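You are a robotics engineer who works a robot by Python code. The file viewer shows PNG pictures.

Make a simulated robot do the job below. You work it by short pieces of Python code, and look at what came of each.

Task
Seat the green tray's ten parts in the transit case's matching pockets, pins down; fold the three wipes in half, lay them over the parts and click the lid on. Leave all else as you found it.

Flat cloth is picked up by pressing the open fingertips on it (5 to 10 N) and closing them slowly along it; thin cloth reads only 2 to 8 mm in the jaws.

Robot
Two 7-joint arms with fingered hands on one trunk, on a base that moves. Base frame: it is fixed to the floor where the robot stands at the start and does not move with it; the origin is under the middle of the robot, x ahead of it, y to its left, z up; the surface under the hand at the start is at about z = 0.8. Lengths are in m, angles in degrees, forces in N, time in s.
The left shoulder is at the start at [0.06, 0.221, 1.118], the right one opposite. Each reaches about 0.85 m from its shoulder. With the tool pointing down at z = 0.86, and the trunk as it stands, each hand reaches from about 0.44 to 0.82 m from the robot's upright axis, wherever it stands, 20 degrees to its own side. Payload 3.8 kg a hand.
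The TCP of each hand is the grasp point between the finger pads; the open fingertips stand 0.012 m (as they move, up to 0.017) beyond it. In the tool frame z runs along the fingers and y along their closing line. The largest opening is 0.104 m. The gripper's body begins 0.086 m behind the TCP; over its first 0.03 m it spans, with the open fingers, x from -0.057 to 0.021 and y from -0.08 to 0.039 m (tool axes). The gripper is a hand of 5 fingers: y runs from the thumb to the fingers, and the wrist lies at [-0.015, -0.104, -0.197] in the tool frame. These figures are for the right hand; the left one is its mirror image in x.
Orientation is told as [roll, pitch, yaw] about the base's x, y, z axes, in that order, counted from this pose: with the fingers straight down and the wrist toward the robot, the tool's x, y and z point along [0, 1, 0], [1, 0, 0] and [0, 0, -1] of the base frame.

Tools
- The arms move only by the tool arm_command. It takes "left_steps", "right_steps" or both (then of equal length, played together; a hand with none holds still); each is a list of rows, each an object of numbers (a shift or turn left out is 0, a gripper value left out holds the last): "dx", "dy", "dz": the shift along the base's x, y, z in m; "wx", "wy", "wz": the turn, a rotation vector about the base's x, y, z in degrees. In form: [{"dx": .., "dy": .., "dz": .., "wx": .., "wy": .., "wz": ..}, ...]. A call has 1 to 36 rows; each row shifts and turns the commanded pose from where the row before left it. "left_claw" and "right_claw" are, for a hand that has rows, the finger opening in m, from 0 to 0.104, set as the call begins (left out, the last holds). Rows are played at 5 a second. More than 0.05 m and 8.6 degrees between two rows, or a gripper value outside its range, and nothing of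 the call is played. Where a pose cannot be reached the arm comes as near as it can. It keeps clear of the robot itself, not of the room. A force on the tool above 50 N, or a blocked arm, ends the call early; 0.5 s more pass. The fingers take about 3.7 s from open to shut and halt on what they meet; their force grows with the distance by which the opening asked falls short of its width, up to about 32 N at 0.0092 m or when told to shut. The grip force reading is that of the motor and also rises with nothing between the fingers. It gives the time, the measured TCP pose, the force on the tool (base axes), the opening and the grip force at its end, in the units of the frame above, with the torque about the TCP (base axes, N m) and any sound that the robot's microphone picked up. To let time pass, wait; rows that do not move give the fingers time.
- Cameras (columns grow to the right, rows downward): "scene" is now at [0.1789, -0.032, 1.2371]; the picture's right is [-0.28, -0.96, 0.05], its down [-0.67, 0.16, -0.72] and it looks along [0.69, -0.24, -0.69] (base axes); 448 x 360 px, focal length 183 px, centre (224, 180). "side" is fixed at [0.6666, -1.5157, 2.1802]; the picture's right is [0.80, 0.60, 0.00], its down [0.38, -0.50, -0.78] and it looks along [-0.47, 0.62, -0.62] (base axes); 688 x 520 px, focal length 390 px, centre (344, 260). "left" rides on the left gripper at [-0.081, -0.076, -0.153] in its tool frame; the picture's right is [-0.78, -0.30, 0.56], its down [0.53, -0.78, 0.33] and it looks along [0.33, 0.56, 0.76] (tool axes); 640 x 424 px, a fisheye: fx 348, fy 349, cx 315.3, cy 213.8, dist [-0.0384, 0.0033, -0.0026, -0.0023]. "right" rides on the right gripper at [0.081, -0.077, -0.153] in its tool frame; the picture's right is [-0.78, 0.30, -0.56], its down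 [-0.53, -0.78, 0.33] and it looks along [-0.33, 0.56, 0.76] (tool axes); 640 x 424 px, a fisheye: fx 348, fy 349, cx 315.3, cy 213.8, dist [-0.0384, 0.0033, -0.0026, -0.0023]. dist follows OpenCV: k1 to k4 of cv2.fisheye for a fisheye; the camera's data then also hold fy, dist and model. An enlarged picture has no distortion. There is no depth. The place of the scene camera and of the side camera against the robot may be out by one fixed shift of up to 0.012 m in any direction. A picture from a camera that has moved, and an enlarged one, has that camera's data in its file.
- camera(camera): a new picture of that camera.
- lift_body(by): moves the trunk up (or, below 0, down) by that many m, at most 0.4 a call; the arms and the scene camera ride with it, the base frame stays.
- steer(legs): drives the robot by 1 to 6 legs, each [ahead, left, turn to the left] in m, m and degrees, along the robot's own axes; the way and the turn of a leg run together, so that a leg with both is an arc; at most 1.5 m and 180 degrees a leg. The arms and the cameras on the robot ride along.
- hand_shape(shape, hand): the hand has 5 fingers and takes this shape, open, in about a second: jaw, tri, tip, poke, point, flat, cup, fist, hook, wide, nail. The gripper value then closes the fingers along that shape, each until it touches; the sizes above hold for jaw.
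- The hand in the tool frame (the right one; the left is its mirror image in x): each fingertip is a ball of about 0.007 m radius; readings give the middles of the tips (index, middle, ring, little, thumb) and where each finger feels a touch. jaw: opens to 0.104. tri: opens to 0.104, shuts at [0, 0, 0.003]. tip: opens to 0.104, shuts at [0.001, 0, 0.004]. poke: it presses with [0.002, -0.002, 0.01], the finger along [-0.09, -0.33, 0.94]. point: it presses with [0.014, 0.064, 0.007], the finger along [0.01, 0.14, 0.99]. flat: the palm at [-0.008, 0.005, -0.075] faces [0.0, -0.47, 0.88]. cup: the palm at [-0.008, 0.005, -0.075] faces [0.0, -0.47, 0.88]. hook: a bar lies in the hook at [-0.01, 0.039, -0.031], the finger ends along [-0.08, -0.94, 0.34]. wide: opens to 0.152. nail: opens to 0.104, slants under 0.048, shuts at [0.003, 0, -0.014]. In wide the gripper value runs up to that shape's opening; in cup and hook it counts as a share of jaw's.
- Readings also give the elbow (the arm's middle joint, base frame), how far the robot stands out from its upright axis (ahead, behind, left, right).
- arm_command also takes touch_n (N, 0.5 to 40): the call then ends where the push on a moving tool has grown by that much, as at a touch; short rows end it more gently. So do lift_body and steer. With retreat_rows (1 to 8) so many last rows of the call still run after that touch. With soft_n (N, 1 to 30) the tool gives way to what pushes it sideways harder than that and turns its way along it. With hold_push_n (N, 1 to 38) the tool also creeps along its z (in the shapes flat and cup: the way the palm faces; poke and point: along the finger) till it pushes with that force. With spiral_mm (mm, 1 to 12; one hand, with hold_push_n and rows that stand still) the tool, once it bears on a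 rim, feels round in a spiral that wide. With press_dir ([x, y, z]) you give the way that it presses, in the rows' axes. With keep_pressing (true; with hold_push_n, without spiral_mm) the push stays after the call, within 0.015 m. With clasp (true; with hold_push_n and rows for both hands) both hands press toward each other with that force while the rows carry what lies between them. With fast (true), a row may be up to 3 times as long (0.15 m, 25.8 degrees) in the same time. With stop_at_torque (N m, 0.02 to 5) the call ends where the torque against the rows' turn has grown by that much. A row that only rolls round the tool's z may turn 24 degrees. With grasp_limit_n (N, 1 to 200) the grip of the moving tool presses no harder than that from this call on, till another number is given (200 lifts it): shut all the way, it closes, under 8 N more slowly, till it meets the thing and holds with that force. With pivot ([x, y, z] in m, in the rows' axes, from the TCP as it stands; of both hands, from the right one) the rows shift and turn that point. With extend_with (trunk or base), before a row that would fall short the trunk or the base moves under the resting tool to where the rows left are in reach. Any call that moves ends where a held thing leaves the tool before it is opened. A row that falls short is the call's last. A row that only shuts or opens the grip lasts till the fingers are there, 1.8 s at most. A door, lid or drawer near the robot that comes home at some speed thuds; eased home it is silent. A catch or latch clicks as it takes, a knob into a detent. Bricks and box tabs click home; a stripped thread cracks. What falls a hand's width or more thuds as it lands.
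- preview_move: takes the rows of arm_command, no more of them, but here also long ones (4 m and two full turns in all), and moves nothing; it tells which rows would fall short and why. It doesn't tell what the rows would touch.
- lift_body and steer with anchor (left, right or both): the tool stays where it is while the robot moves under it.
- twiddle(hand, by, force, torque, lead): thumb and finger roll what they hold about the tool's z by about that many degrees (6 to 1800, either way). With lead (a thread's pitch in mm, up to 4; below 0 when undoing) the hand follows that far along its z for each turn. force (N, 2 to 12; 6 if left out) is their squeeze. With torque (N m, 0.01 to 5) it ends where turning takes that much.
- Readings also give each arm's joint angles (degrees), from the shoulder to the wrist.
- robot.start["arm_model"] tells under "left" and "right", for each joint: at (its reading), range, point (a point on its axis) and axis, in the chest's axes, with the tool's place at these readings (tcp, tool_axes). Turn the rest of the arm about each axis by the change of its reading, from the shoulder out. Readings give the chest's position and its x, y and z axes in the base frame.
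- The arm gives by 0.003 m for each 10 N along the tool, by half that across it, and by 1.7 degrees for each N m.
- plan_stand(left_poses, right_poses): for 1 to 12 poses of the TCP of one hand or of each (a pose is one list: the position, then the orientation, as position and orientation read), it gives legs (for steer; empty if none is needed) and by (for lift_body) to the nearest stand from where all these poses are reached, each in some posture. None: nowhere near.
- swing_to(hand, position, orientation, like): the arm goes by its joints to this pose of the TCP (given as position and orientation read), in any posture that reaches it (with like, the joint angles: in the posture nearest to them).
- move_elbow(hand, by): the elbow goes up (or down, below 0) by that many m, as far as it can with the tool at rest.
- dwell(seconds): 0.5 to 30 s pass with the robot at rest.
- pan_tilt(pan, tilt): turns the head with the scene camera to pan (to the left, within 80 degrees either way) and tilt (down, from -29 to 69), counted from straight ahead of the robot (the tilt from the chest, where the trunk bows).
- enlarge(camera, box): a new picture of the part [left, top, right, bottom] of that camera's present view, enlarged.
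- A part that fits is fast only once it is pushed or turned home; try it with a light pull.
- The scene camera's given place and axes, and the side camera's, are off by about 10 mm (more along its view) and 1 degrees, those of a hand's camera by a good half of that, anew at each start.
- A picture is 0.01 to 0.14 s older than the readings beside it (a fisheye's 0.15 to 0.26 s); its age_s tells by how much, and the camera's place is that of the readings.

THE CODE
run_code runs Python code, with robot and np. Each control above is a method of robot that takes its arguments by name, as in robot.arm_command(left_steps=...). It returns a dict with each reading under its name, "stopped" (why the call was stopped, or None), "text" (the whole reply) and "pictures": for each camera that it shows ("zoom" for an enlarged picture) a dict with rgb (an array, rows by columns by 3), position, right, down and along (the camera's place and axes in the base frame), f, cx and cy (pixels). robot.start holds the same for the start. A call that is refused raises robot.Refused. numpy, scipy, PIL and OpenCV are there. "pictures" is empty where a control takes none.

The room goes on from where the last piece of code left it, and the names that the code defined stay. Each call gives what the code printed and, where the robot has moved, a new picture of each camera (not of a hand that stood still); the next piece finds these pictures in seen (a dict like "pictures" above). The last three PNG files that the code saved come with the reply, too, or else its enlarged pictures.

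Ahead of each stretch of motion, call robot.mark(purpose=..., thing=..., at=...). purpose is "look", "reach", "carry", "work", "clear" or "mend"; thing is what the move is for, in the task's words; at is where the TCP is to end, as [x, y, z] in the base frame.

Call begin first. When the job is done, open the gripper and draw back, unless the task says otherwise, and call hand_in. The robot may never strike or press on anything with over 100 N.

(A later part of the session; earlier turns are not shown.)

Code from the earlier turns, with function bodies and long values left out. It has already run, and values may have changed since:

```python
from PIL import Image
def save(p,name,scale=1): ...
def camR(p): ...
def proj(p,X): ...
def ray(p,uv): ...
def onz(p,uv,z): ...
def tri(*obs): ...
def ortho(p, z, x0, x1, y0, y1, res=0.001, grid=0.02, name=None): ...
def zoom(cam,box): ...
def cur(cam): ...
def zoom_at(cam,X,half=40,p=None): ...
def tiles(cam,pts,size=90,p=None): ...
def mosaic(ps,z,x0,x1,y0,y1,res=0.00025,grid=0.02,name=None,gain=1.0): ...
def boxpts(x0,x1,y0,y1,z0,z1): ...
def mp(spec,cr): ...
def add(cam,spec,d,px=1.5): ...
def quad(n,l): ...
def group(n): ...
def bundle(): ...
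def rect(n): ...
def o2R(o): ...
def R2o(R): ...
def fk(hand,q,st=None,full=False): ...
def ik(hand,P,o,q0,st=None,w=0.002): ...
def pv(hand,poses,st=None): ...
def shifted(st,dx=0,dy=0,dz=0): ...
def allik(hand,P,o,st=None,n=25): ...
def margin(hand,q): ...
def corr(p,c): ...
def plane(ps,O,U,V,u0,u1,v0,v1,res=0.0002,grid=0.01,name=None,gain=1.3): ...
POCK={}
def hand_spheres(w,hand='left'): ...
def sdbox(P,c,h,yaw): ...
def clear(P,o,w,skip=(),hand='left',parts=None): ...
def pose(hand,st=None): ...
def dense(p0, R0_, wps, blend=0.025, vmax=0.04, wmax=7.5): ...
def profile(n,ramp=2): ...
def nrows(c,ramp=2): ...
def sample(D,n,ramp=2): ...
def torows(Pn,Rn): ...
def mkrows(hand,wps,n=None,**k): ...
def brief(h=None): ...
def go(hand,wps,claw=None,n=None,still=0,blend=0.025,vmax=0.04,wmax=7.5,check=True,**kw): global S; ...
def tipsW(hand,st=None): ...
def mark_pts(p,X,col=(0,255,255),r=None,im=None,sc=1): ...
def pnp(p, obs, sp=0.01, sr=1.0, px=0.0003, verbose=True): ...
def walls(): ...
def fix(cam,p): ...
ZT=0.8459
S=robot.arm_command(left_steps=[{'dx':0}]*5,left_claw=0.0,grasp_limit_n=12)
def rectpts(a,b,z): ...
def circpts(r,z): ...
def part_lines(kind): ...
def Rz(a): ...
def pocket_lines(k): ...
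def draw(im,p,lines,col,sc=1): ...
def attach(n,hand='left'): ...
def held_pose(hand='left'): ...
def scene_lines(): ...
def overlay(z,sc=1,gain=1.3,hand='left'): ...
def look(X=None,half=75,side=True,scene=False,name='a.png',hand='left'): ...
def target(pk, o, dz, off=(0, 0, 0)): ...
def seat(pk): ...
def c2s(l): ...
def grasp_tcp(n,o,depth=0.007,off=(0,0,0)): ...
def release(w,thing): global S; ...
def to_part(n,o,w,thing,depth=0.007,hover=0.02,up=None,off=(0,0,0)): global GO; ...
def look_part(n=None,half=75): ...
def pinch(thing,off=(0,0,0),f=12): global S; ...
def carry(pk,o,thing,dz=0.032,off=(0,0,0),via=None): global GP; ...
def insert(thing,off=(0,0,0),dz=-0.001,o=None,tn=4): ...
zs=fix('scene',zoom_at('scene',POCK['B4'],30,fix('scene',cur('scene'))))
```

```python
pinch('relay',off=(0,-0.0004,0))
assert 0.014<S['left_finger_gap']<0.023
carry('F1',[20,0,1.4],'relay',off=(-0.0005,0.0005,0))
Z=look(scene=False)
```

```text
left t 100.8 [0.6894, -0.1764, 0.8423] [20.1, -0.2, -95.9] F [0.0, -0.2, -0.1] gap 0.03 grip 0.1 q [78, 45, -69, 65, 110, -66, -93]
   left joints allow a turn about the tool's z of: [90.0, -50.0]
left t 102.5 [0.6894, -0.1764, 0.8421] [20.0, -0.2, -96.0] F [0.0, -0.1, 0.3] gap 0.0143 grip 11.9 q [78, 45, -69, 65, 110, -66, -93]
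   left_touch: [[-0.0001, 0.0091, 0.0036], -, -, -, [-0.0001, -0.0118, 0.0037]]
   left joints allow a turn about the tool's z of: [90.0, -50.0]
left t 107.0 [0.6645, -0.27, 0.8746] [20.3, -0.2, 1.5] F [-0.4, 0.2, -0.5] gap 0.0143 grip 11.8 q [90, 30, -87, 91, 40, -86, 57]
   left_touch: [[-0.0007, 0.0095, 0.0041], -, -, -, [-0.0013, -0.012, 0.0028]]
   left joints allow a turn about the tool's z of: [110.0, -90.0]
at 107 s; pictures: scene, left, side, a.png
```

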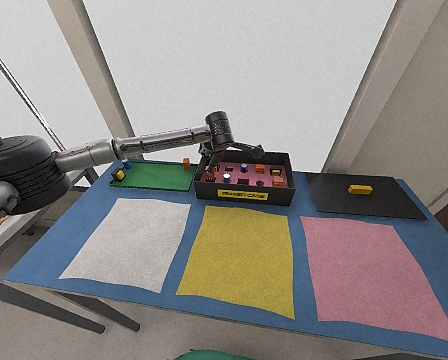

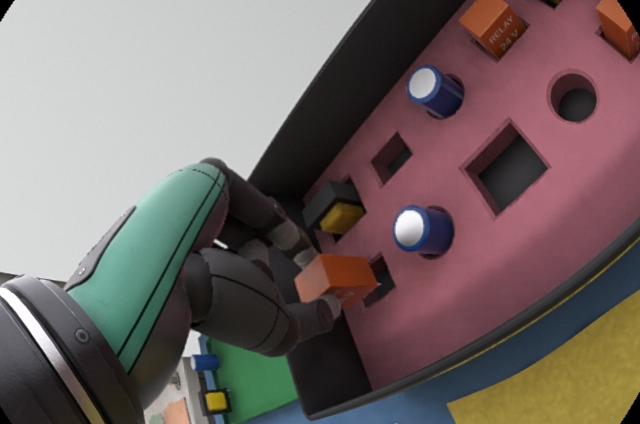

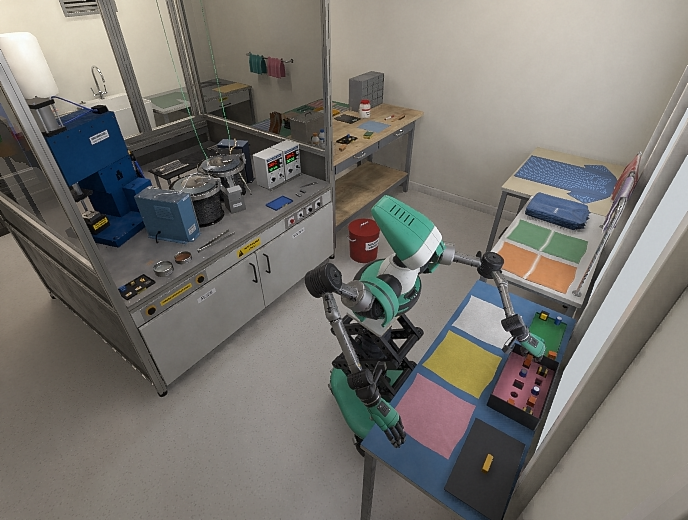

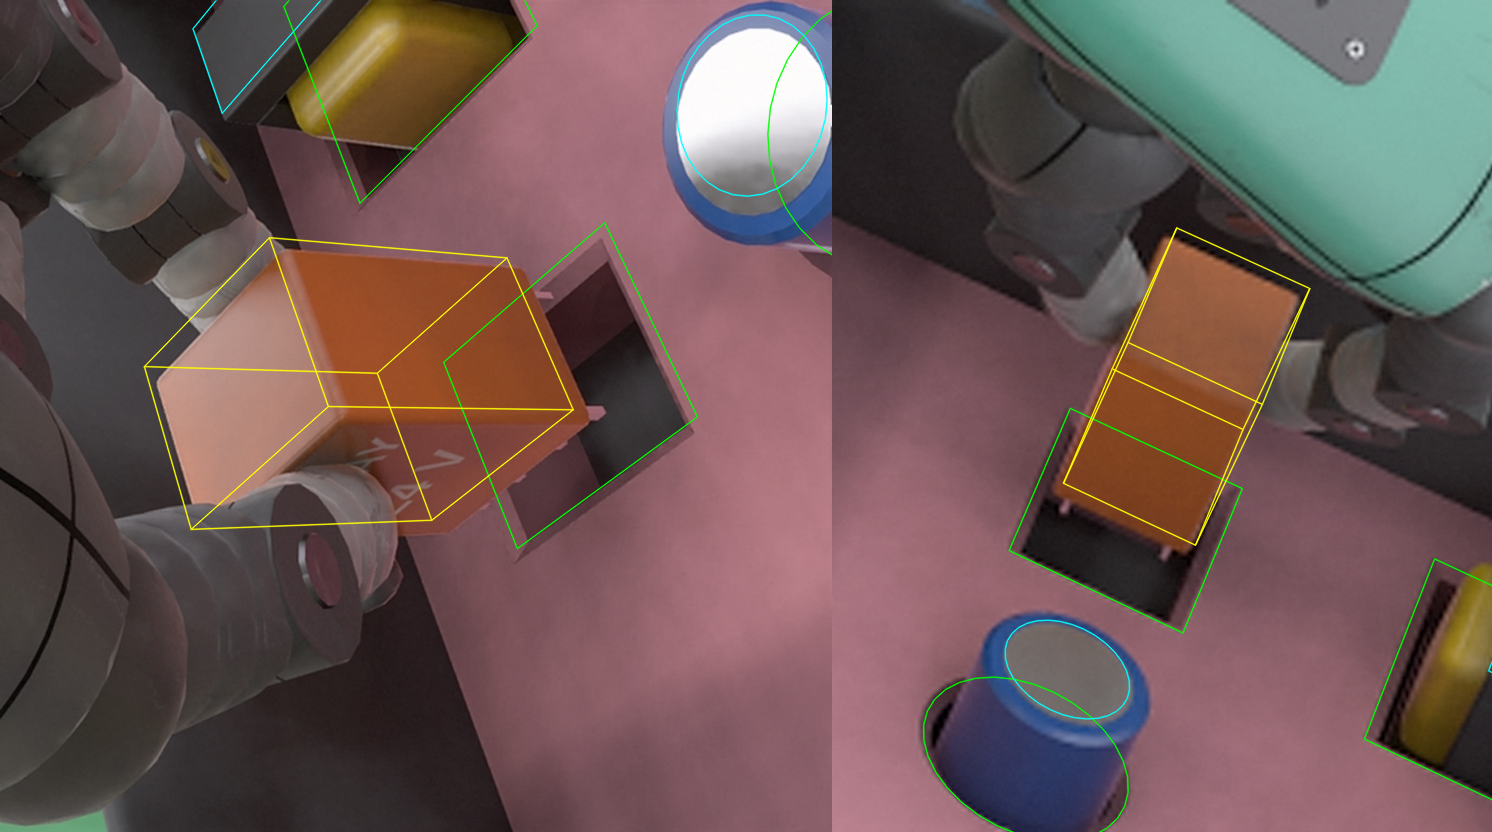

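```python
insert('relay',off=(-0.0003,0.001,0),dz=0.001)
assert held_pose()[0][2]-ZT<0.0085
release(0.031,'relay'); seat('F1')
print(c2s(clear(grasp_tcp('Rb',[20,0,10.9]),[20,0,10.9],.038,['Rb'])),'|',c2s(clear(POCK['B2']+[0,0,0.0199],[20,0,-88.6],.034,['Rb'])))
to_part('Rb',[20,0,10.9],0.038,'relay in the green tray')
Z=look_part()
```

```text
left t 109.0 [0.6648, -0.2697, 0.8447] [19.7, 0.2, 1.5] F [-0.6, 0.9, 3.0] gap 0.0143 grip 11.8 q [87, 30, -88, 89, 38, -84, 58]
   left_touch: [[-0.0004, 0.0094, 0.0043], -, -, -, [-0.0003, -0.0122, 0.0024]]
   left joints allow a turn about the tool's z of: [110.0, -90.0]
height over tray level mm 2.6
left t 110.7 [0.6651, -0.2697, 0.8428] [19.7, 0.3, 1.5] F [0.0, 0.0, -0.1] gap 0.0328 grip 0.0 q [87, 30, -88, 89, 38, -84, 58]
   left joints allow a turn about the tool's z of: [110.0, -90.0]
lw 26.8 back 32.1 Tb 59.3 | Tb 4.8 c3 8.2 back 15.9
left t 112.9 [0.7352, -0.1635, 0.8615] [20.0, -0.1, 10.9] F [0.0, 0.0, -0.1] gap 0.0375 grip 0.1 q [90, 32, -85, 71, 41, -78, 50]
   left joints allow a turn about the tool's z of: [80.0, -60.0]
at 113 s; pictures: scene, left, side, a.png
```

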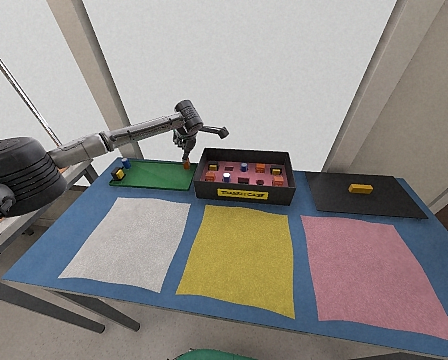

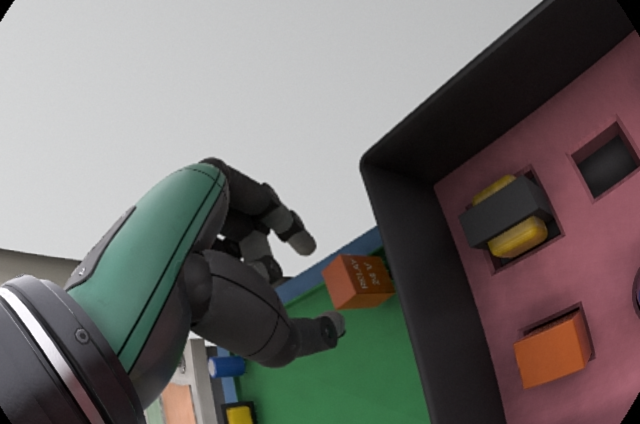

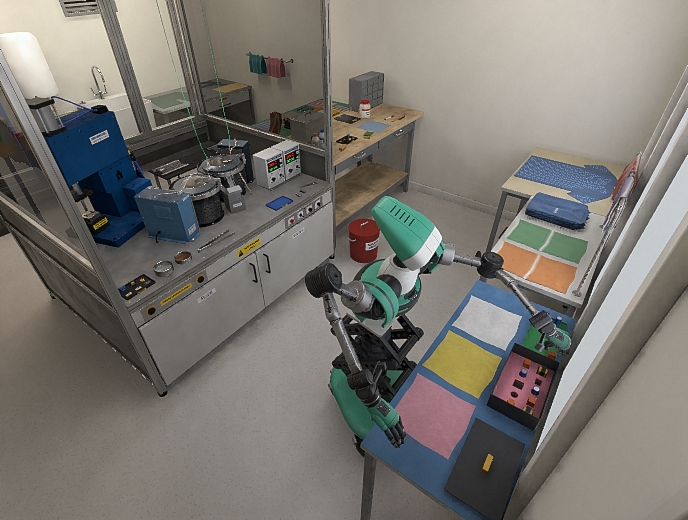

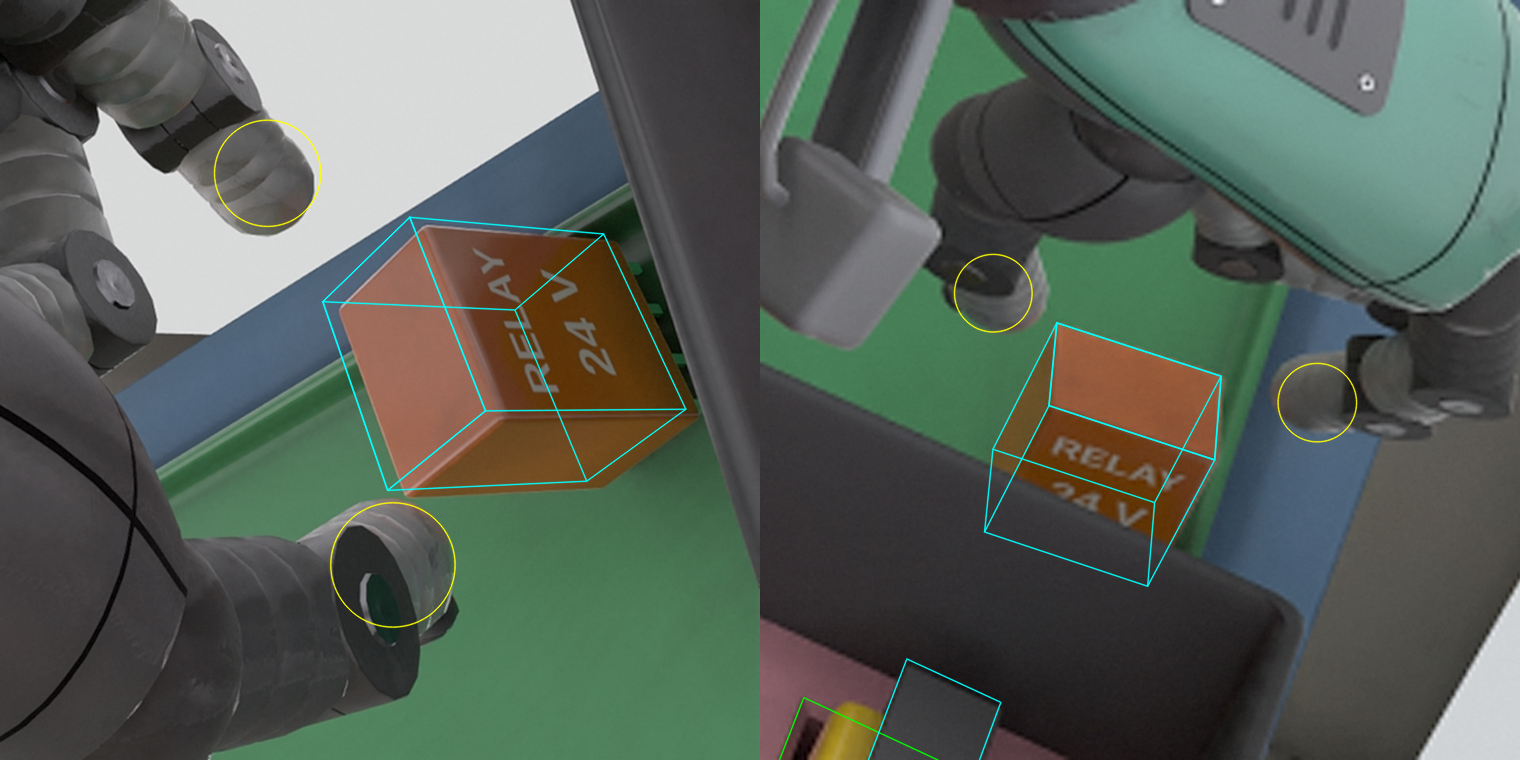

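```python
pinch('relay',off=(-0.0007,-0.0003,-0.0015))
assert 0.021<S['left_finger_gap']<0.029
carry('B2',[20,0,-88.6],'relay',off=(-0.0003,0.0005,0))
Z=look(scene=False)
```

```text
left t 114.8 [0.7353, -0.163, 0.8413] [20.0, -0.1, 10.9] F [-0.1, -0.1, -0.3] gap 0.0375 grip 0.1 q [88, 31, -87, 70, 40, -75, 51]
   left joints allow a turn about the tool's z of: [80.0, -60.0]
left t 116.7 [0.7352, -0.1633, 0.8415] [20.0, -0.1, 10.8] F [0.2, 0.0, -0.1] gap 0.0249 grip 12.2 q [88, 31, -87, 70, 40, -75, 51]
   left_touch: [[-0.0009, 0.0152, 0.0042], -, -, -, [0.0005, -0.0127, 0.003]]
   left joints allow a turn about the tool's z of: [80.0, -60.0]
left t 121.2 [0.7271, -0.3227, 0.8753] [20.2, 0.1, -88.6] F [0.2, -0.3, -0.2] gap 0.0249 grip 12.0 q [85, 27, -72, 61, 97, -59, -70]
   left_touch: [[-0.0008, 0.0157, 0.0044], -, -, -, [0.0002, -0.013, 0.0029]]
   left joints allow a turn about the tool's z of: [30.0, -190.0]
at 121 s; pictures: scene, left, side, a.png
```

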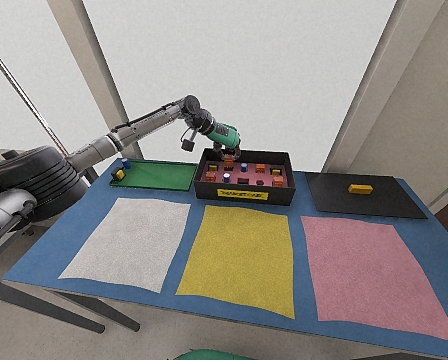

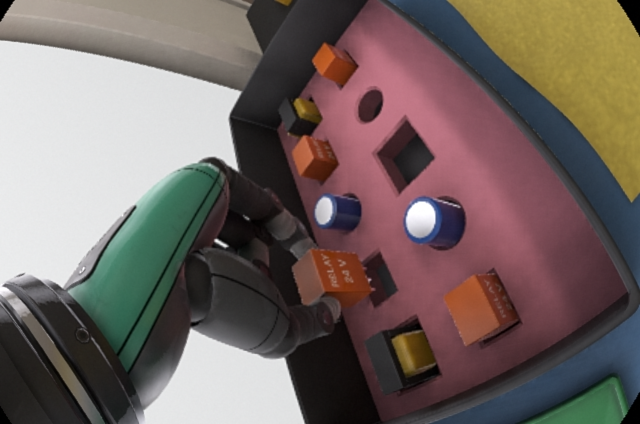

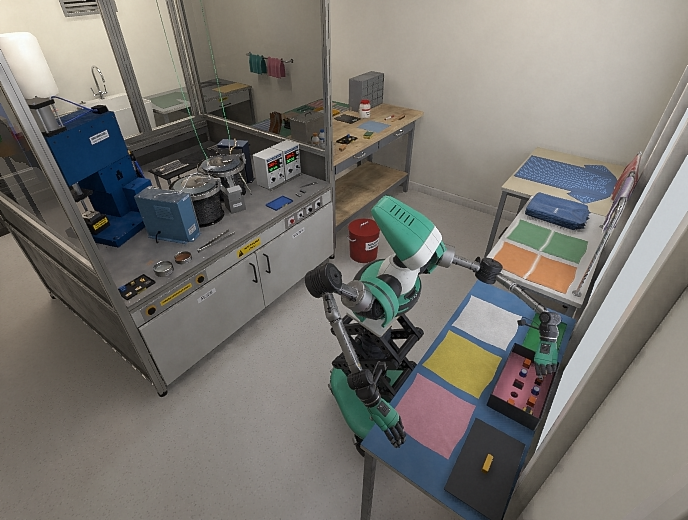

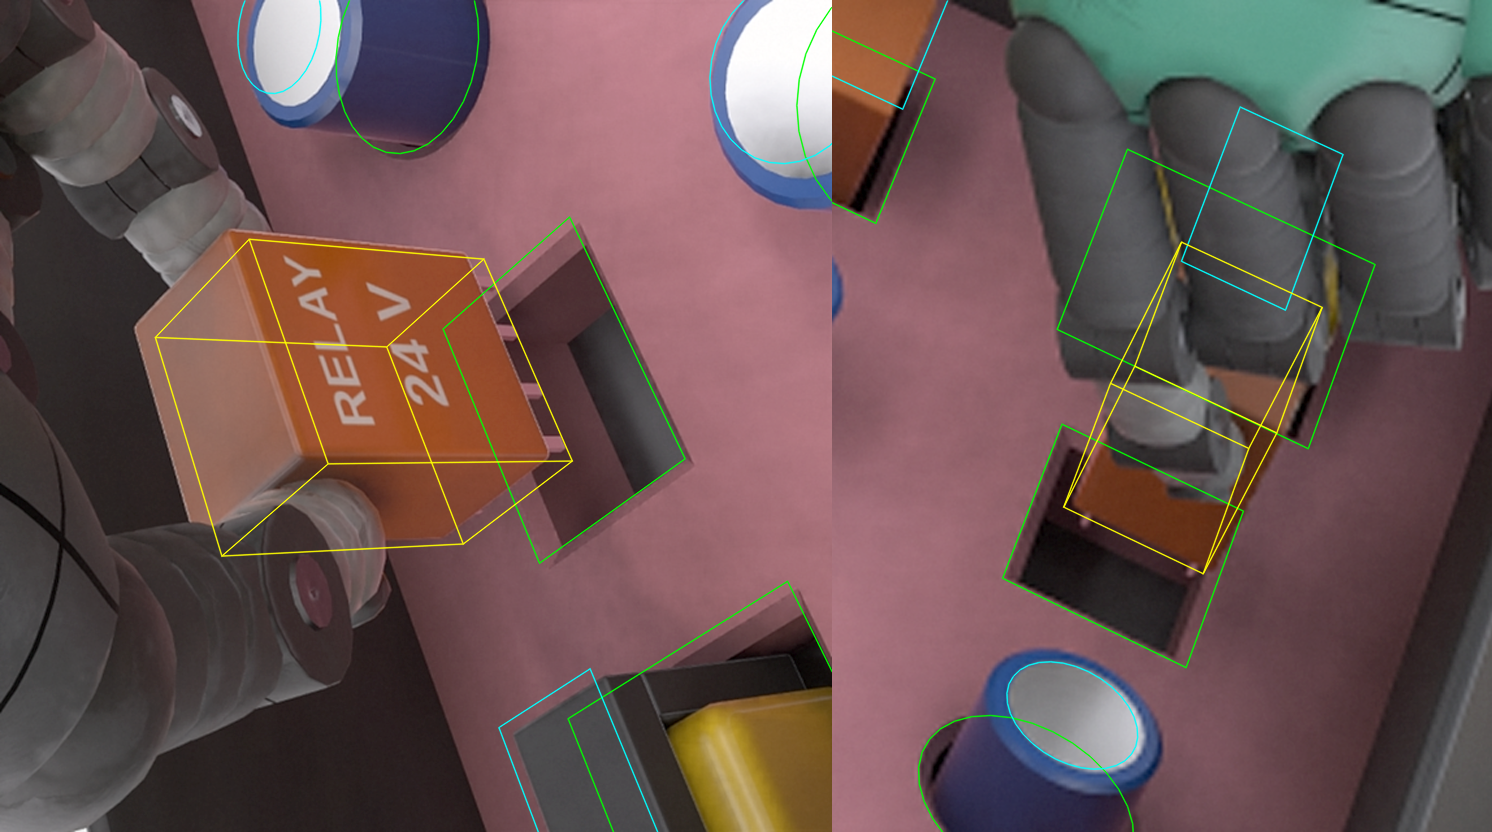

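```python
insert('relay',off=(-0.0016,0.002,0),dz=-0.003)
Z=look(side=False)
```

```text
left t 124.1 [0.7256, -0.3231, 0.8429] [20.2, 0.0, -88.7] F [0.8, 0.1, 1.5] gap 0.0252 grip 11.6 q [81, 26, -72, 60, 96, -56, -72]
STOPPED stopped in row 10 (left hand): the force on the tool changed by as much as was asked; the commanded pose now lies on the row's line, as far along as the tool got
   left_touch: [[-0.0008, 0.0143, 0.0041], -, -, -, [-0.0003, -0.0125, 0.0029]]
   left joints allow a turn about the tool's z of: [30.0, -190.0]
   stopped in row 10 (left hand): the force on the tool changed by as much as was asked; the commanded pose now lies on the row's line, as far along as the tool got
height over tray level mm -0.0
at 124 s; pictures: scene, left, side, a.png
```

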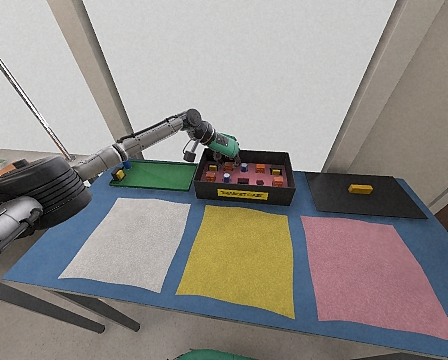

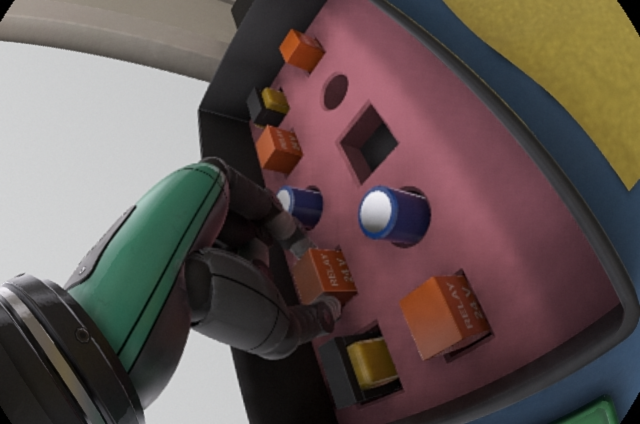

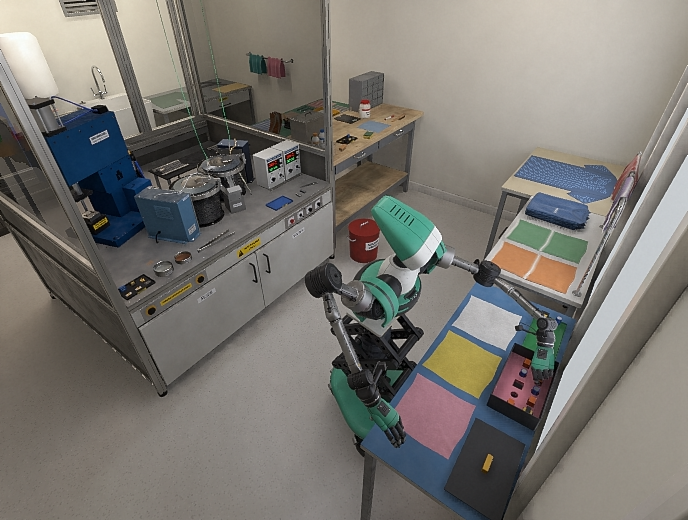

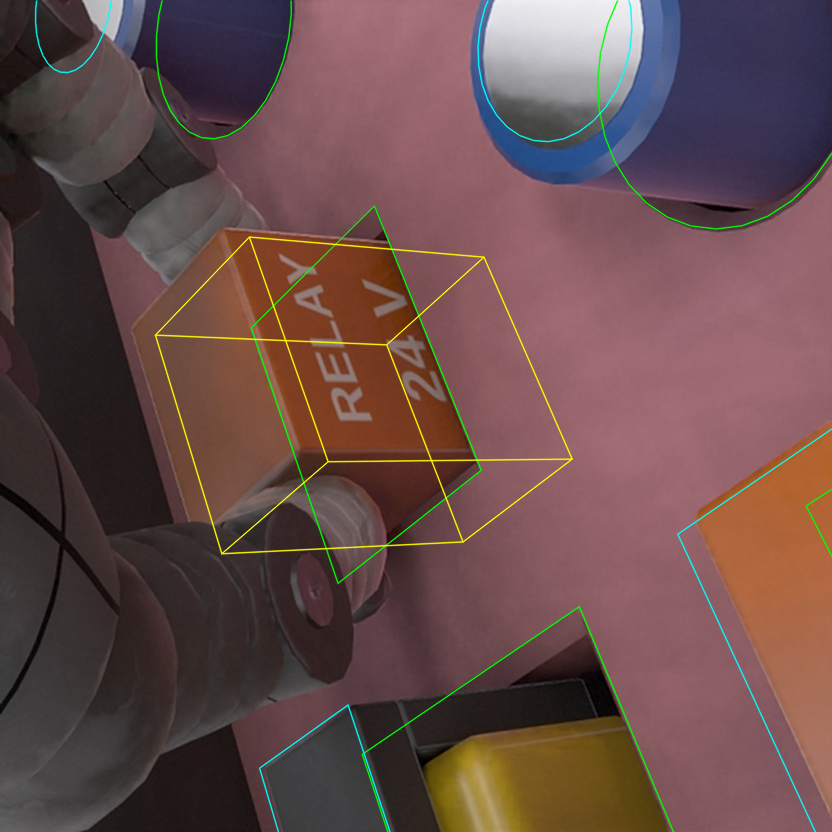

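```python
release(0.034,'relay'); seat('B2')
for y in (0,-20,-30): print(y,c2s(clear(grasp_tcp('c1',[0,0,y]),[0,0,y],.034,['c1'])),'|',c2s(clear(POCK['F4']+[0,0,0.0199],[0,0,y],.046,['c1'])))
to_part('c1',[0,0,-20],None,'capacitor in the green tray')
Z=look_part()
```

```text
left t 125.6 [0.7258, -0.3223, 0.8424] [20.1, 0.0, -88.7] F [0.1, -0.2, 0.3] gap 0.0344 grip 0.0 q [81, 26, -72, 60, 96, -56, -72]
   left joints allow a turn about the tool's z of: [30.0, -190.0]
0 Ta 10.3 lw 225.3 front 227.4 | Ra 11.2 front 24.7 Tc 28.9
-20 Ta 11.6 lw 253.9 front 254.3 | Ra 14.6 Tc 20.2 front 25.7
-30 Ta 13.3 lw 264.2 back 265.2 | Ra 18.3 Tc 18.5 Rd 21.4
left t 129.1 [0.705, 0.0686, 0.8634] [0.1, 0.1, -20.1] F [-0.1, 0.3, 0.1] gap 0.0347 grip 0.1 q [81, 56, -67, 51, 96, -57, -33]
   left joints allow a turn about the tool's z of: [20.0, -120.0]
at 129 s; pictures: scene, left, side, a.png
```

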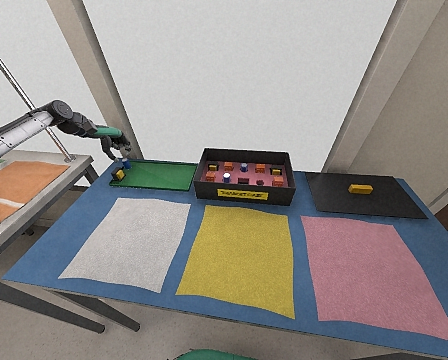

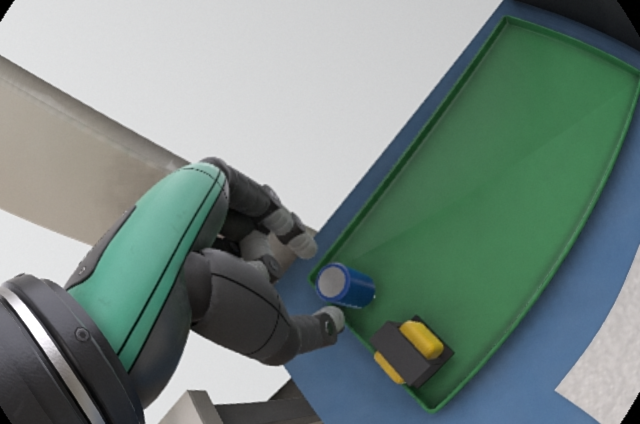

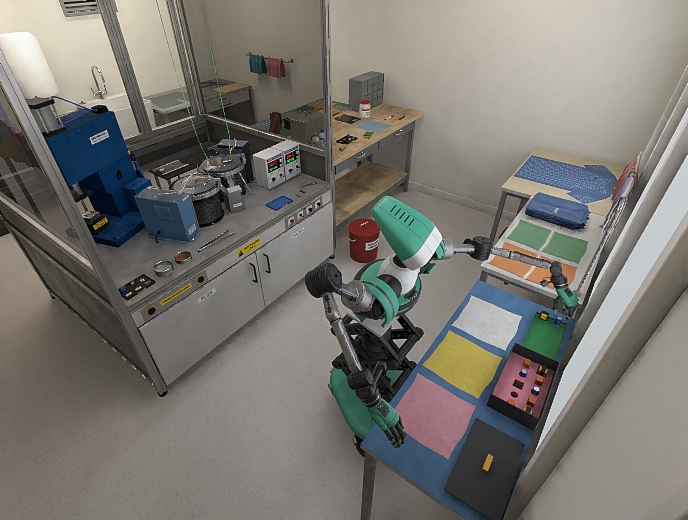

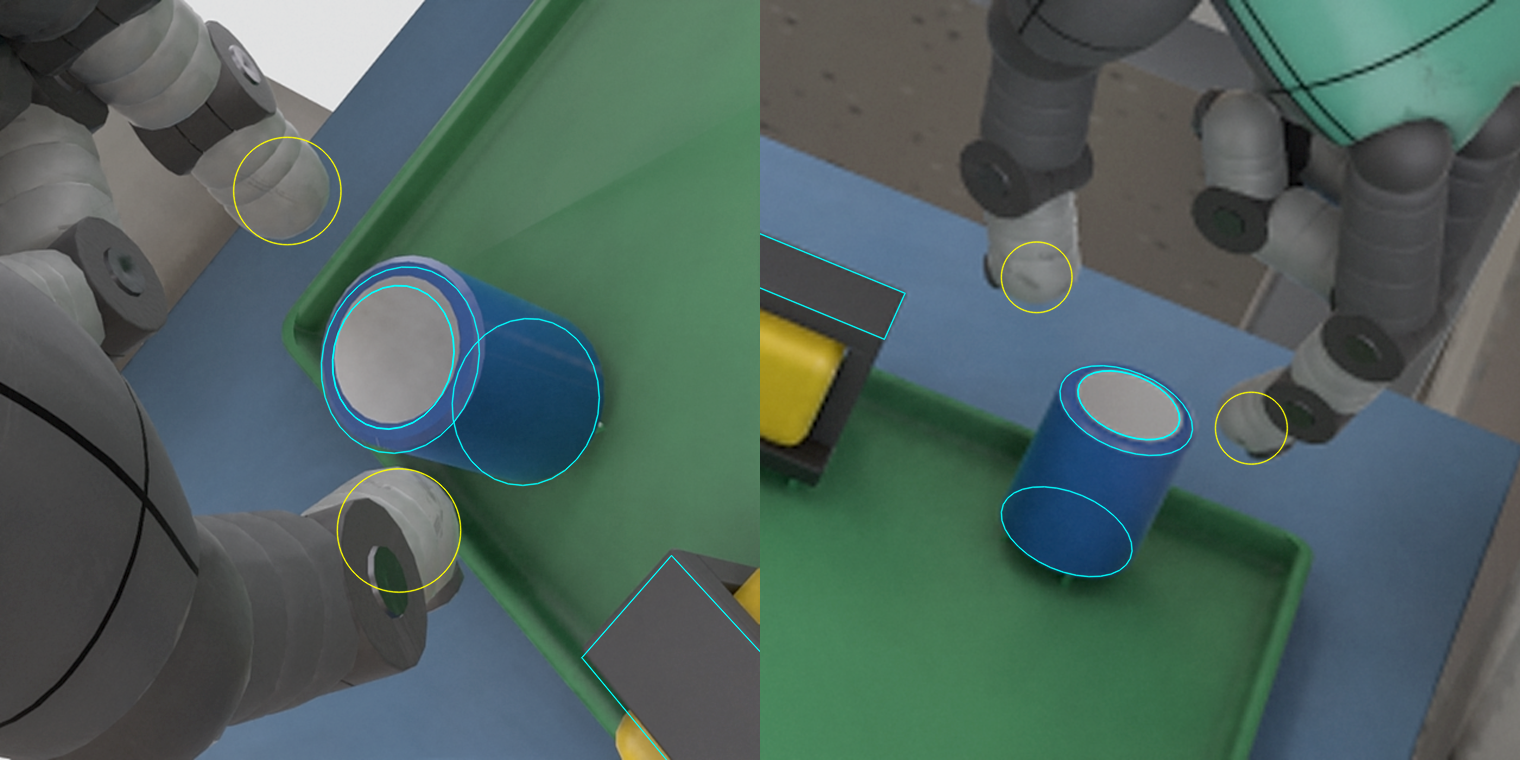

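```python
pinch('capacitor',off=(0.0004,-0.001,0))
assert 0.018<S['left_finger_gap']<0.026
carry('F4',[0,0,-20],'capacitor',off=(-0.0005,0.001,0))
Z=look(scene=False)
```

```text
left t 130.4 [0.7079, 0.0668, 0.8423] [-0.2, 0.1, -20.0] F [0.0, 0.4, 0.1] gap 0.0347 grip 0.0 q [79, 54, -66, 49, 97, -55, -34]
   left joints allow a turn about the tool's z of: [10.0, -120.0]
left t 132.2 [0.7078, 0.0671, 0.8424] [-0.2, 0.1, -19.9] F [-0.2, 0.3, 0.0] gap 0.0207 grip 11.8 q [79, 54, -66, 49, 97, -55, -34]
   left_touch: [[0.0004, 0.013, 0.0037], -, -, -, [0.0003, -0.0117, 0.0035]]
   left joints allow a turn about the tool's z of: [10.0, -120.0]
left t 136.6 [0.6698, -0.4374, 0.8737] [-0.1, -0.3, -20.1] F [-0.4, 0.5, -0.2] gap 0.0207 grip 11.3 q [90, 19, -84, 80, 54, -63, 48]
   left_touch: [[-0.0001, 0.0131, 0.0044], -, -, -, [-0.0004, -0.0123, 0.0033]]
   left joints allow a turn about the tool's z of: [80.0, -90.0]
at 137 s; pictures: scene, left, side, a.png
```

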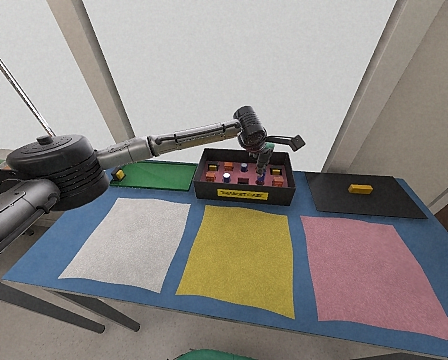

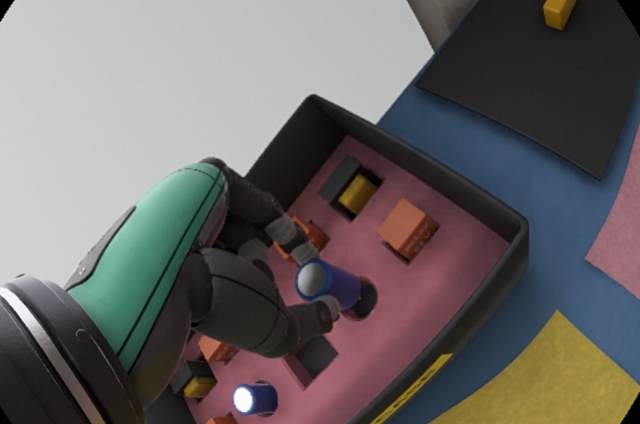

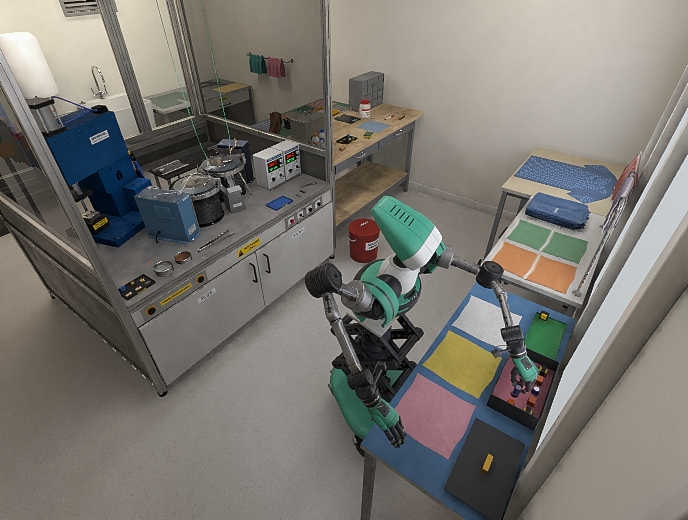

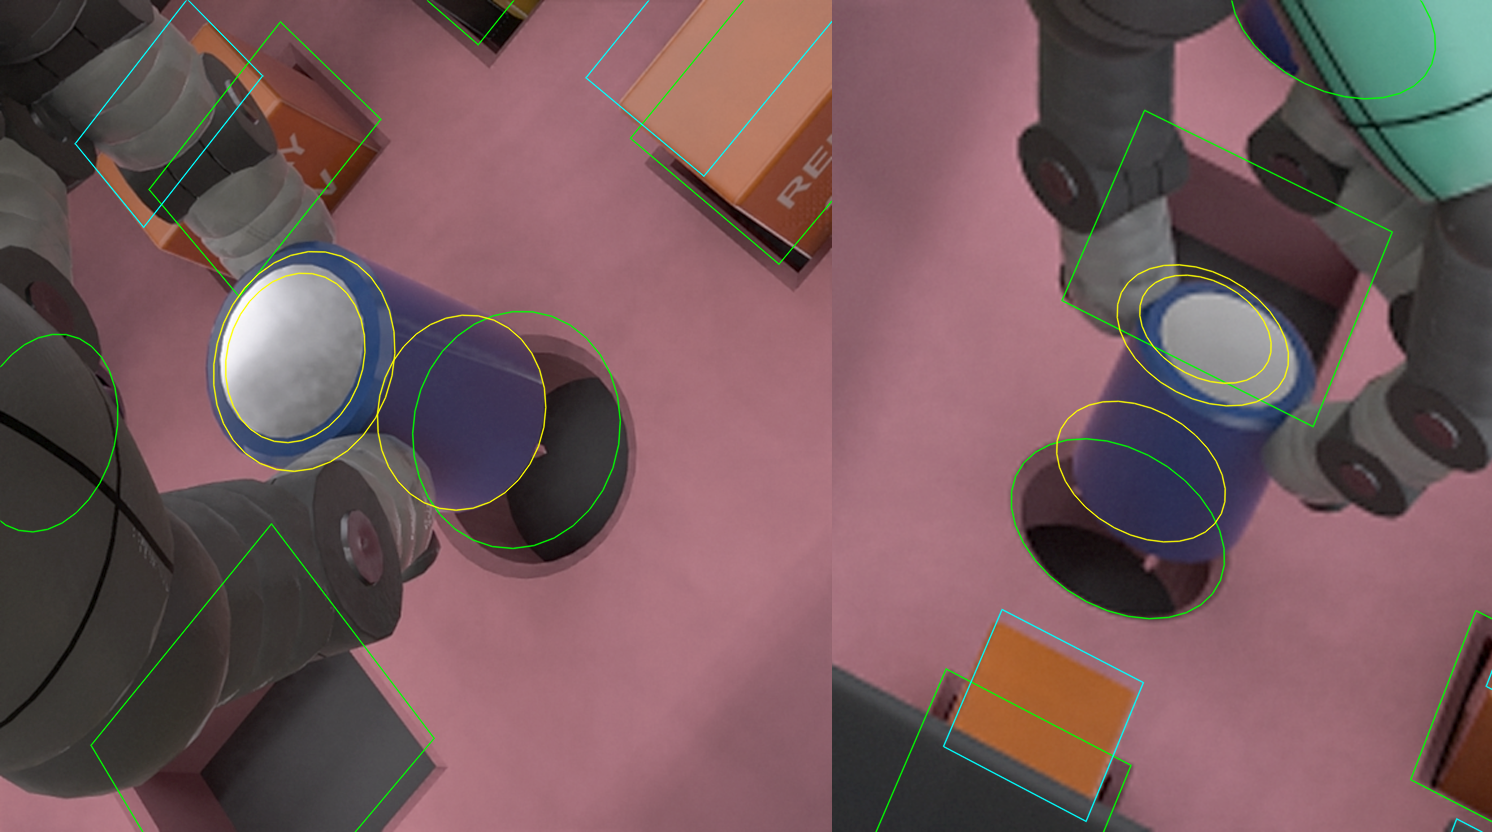

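```python
G=target('F4',[0,0,-20],0.027,(-0.0046,0.0017,0))
go('left',[(G,[0,0,-20])],vmax=0.006)
Z=look(scene=False)
```

```text
left t 137.5 [0.6659, -0.4358, 0.8691] [0.1, 0.3, -20.1] F [0.0, 0.4, -0.3] gap 0.0207 grip 11.5 q [89, 19, -85, 81, 54, -64, 48]
   left_touch: [[-0.0002, 0.0129, 0.0042], -, -, -, [0.0005, -0.0119, 0.003]]
   left joints allow a turn about the tool's z of: [80.0, -90.0]
at 138 s; pictures: scene, left, side, a.png
```

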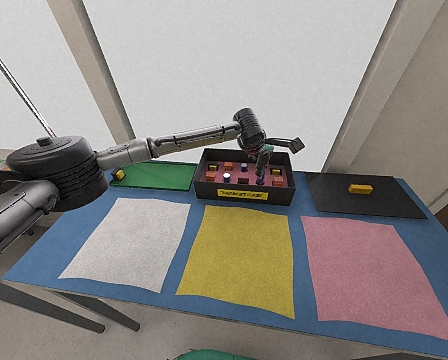

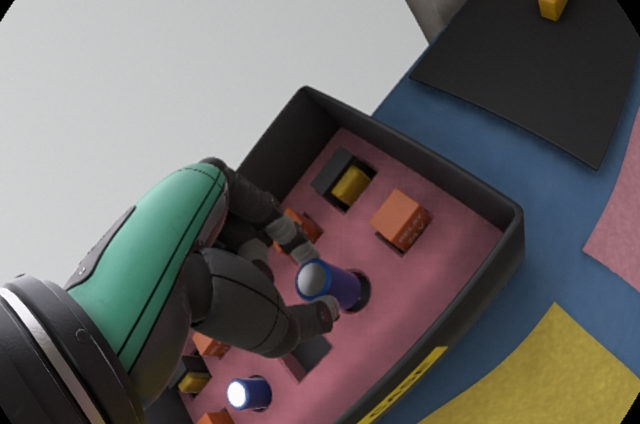

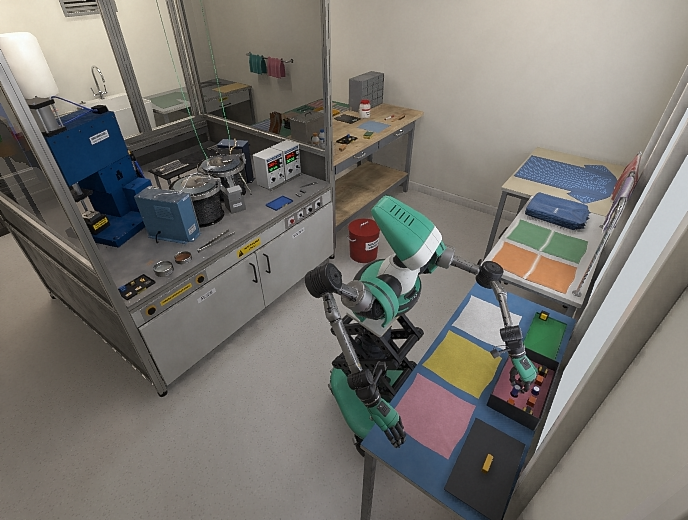

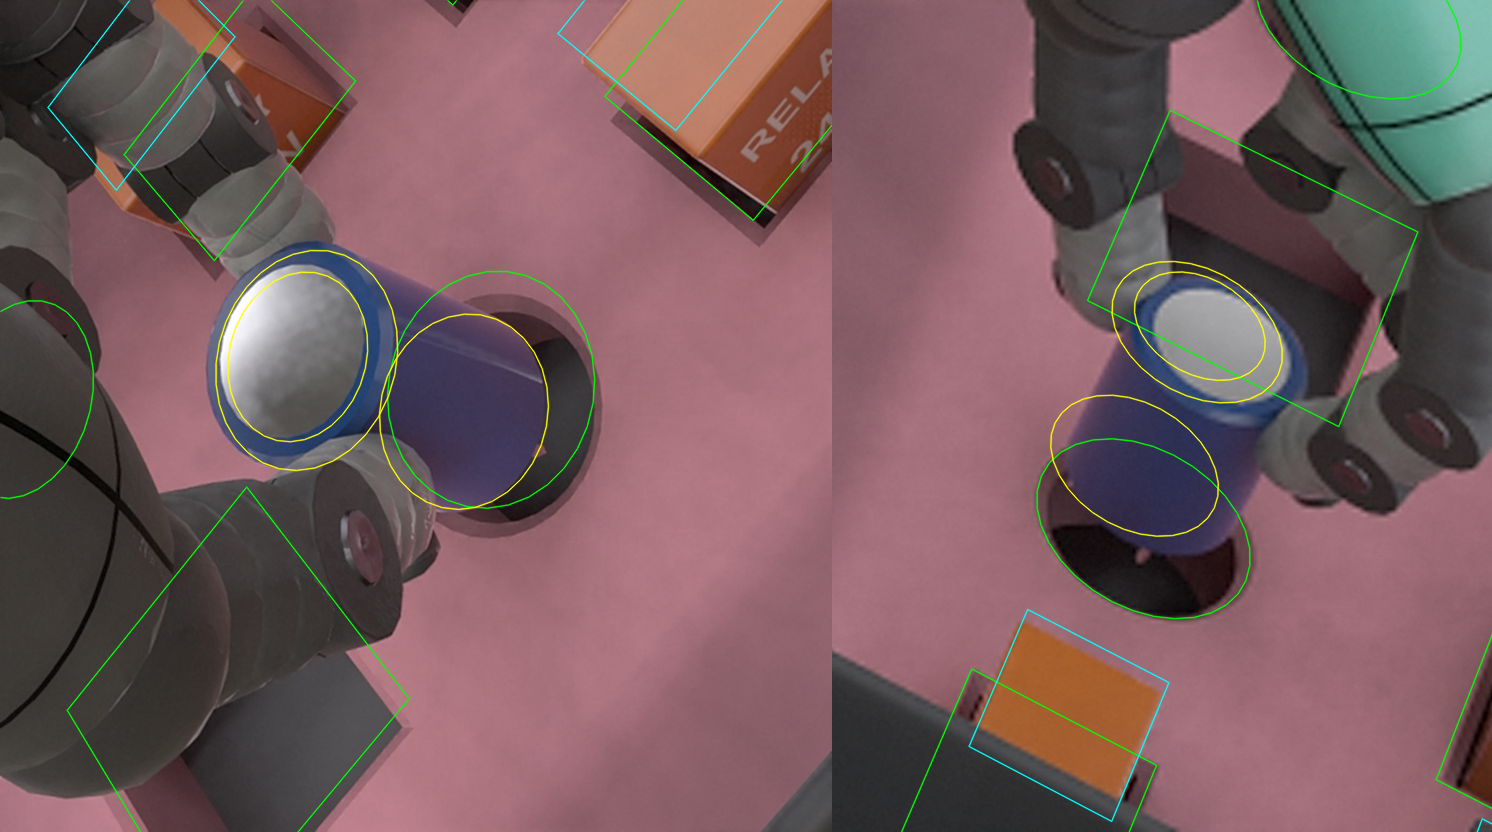

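```python
insert('capacitor',off=(-0.0043,0.0017,0),dz=-0.002)
assert held_pose()[0][2]-ZT<0.0065
release(0.036,'capacitor'); seat('F4')
to_part('Ta',[20,0,0.5],0.048,'transformer in the green tray')
Z=look_part()
```

```text
left t 139.8 [0.6667, -0.4358, 0.8452] [-0.1, -0.1, -19.8] F [0.5, 0.1, 1.1] gap 0.0207 grip 12.0 q [87, 19, -85, 80, 51, -62, 49]
STOPPED stopped in row 8 (left hand): the force on the tool changed by as much as was asked; the commanded pose now lies on the row's line, as far along as the tool got
   left_touch: [[0.0003, 0.0127, 0.0037], -, -, -, [-0.0001, -0.0117, 0.0031]]
   left joints allow a turn about the tool's z of: [80.0, -90.0]
   stopped in row 8 (left hand): the force on the tool changed by as much as was asked; the commanded pose now lies on the row's line, as far along as the tool got
height over tray level mm 3.3
left t 141.4 [0.6667, -0.4358, 0.8447] [-0.1, 0.0, -19.8] F [0.0, 0.0, 0.0] gap 0.0364 grip 0.1 q [87, 19, -85, 80, 51, -62, 49]
   left joints allow a turn about the tool's z of: [80.0, -90.0]
left t 145.6 [0.6444, 0.0649, 0.862] [20.0, -0.3, 0.6] F [-0.3, 0.0, -0.3] gap 0.0462 grip 0.1 q [87, 73, -85, 92, 51, -56, 27]
   left joints allow a turn about the tool's z of: [90.0, -140.0]
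at 146 s; pictures: scene, left, side, a.png
```

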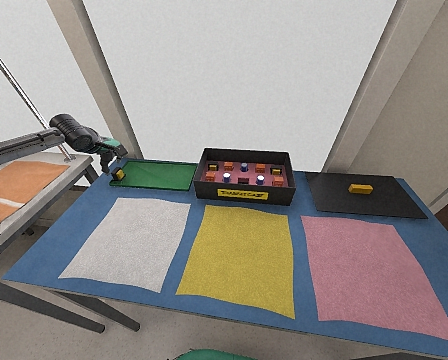

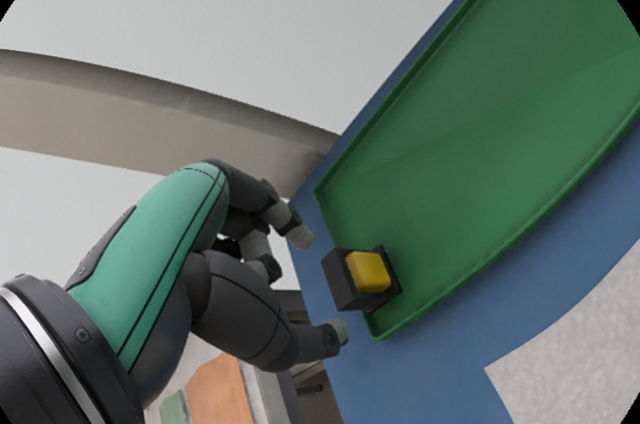

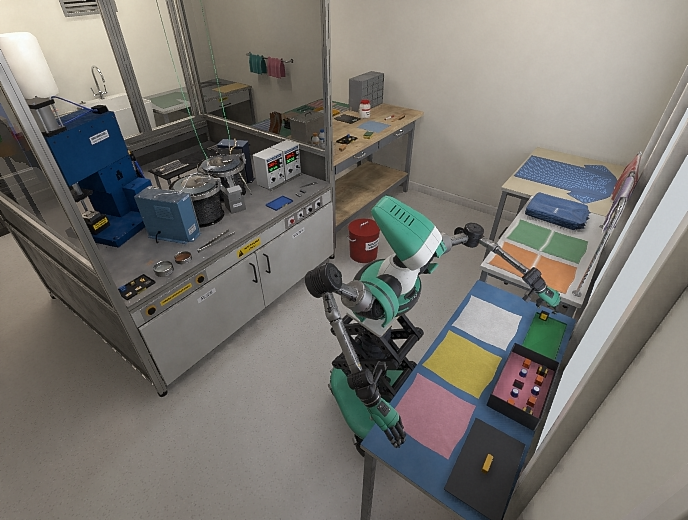

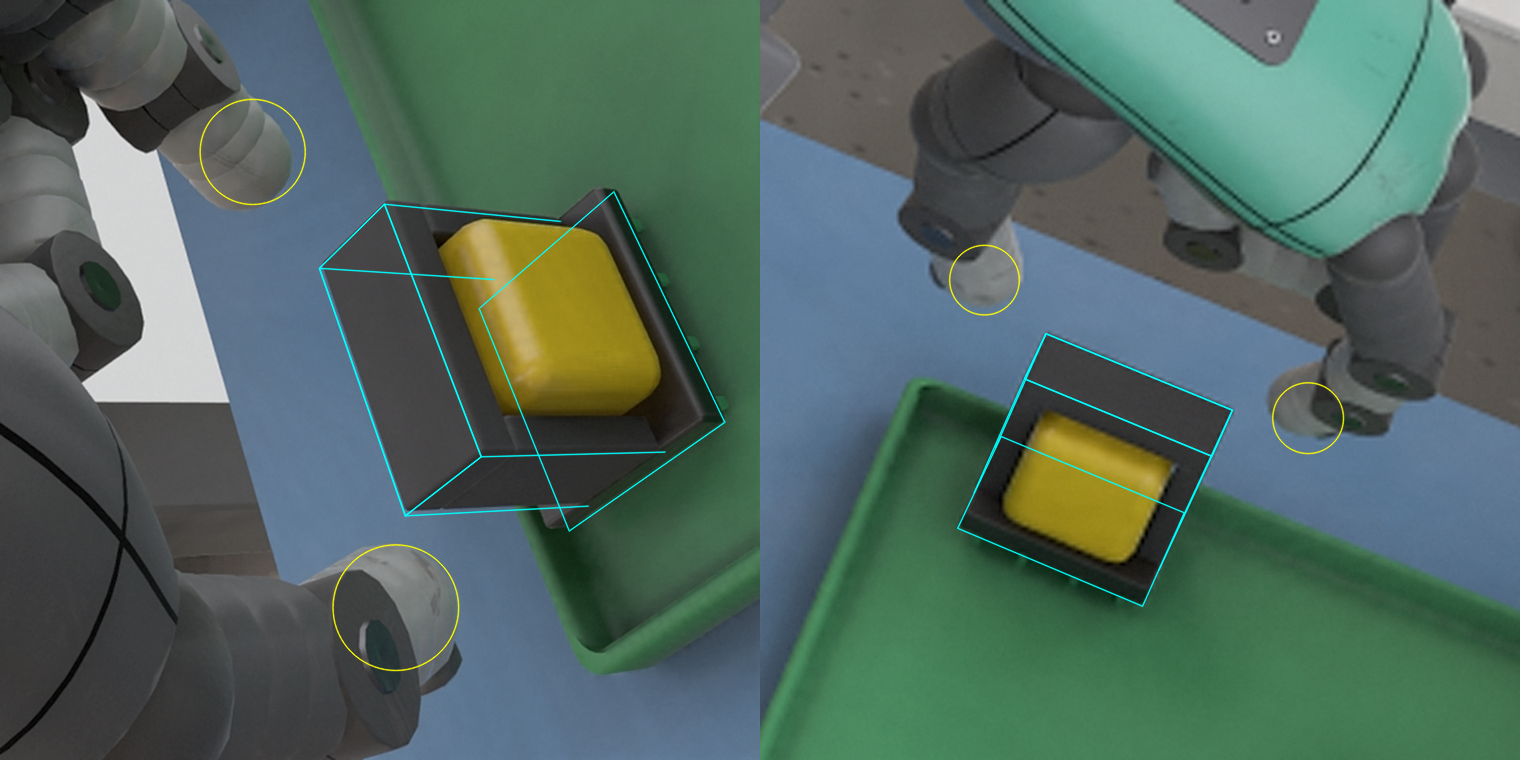

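```python
pinch('transformer',off=(0,0,0))
assert 0.030<S['left_finger_gap']<0.038
print(c2s(clear(POCK['F3']+[0,0,0.0199],[20,0,-88.6],.041,['Ta'])))
carry('F3',[20,0,-88.6],'transformer',off=(-0.0015,0.0015,0))
Z=look(scene=False)
```

```text
left t 146.7 [0.6455, 0.0655, 0.8421] [19.9, 0.3, 0.6] F [-0.4, 0.0, 0.0] gap 0.0462 grip 0.0 q [85, 72, -86, 91, 50, -54, 28]
   left joints allow a turn about the tool's z of: [90.0, -130.0]
left t 148.5 [0.6457, 0.0653, 0.8418] [19.9, 0.2, 0.6] F [-0.2, 0.0, -0.1] gap 0.0311 grip 12.3 q [85, 72, -86, 91, 50, -54, 28]
   left_touch: [[0.0002, 0.0177, 0.0037], -, -, -, [0.0, -0.0177, 0.0032]]
   left joints allow a turn about the tool's z of: [90.0, -130.0]
c1 5.7 c2 8.1 front 32.6
left t 152.8 [0.665, -0.3814, 0.8736] [20.1, 0.0, -88.6] F [0.1, -0.4, -0.7] gap 0.0311 grip 12.3 q [87, 31, -80, 81, 92, -51, -51]
   left_touch: [[0.0007, 0.018, 0.0042], -, -, -, [-0.0005, -0.0181, 0.0031]]
   left joints allow a turn about the tool's z of: [80.0, -220.0]
at 153 s; pictures: scene, left, side, a.png
```

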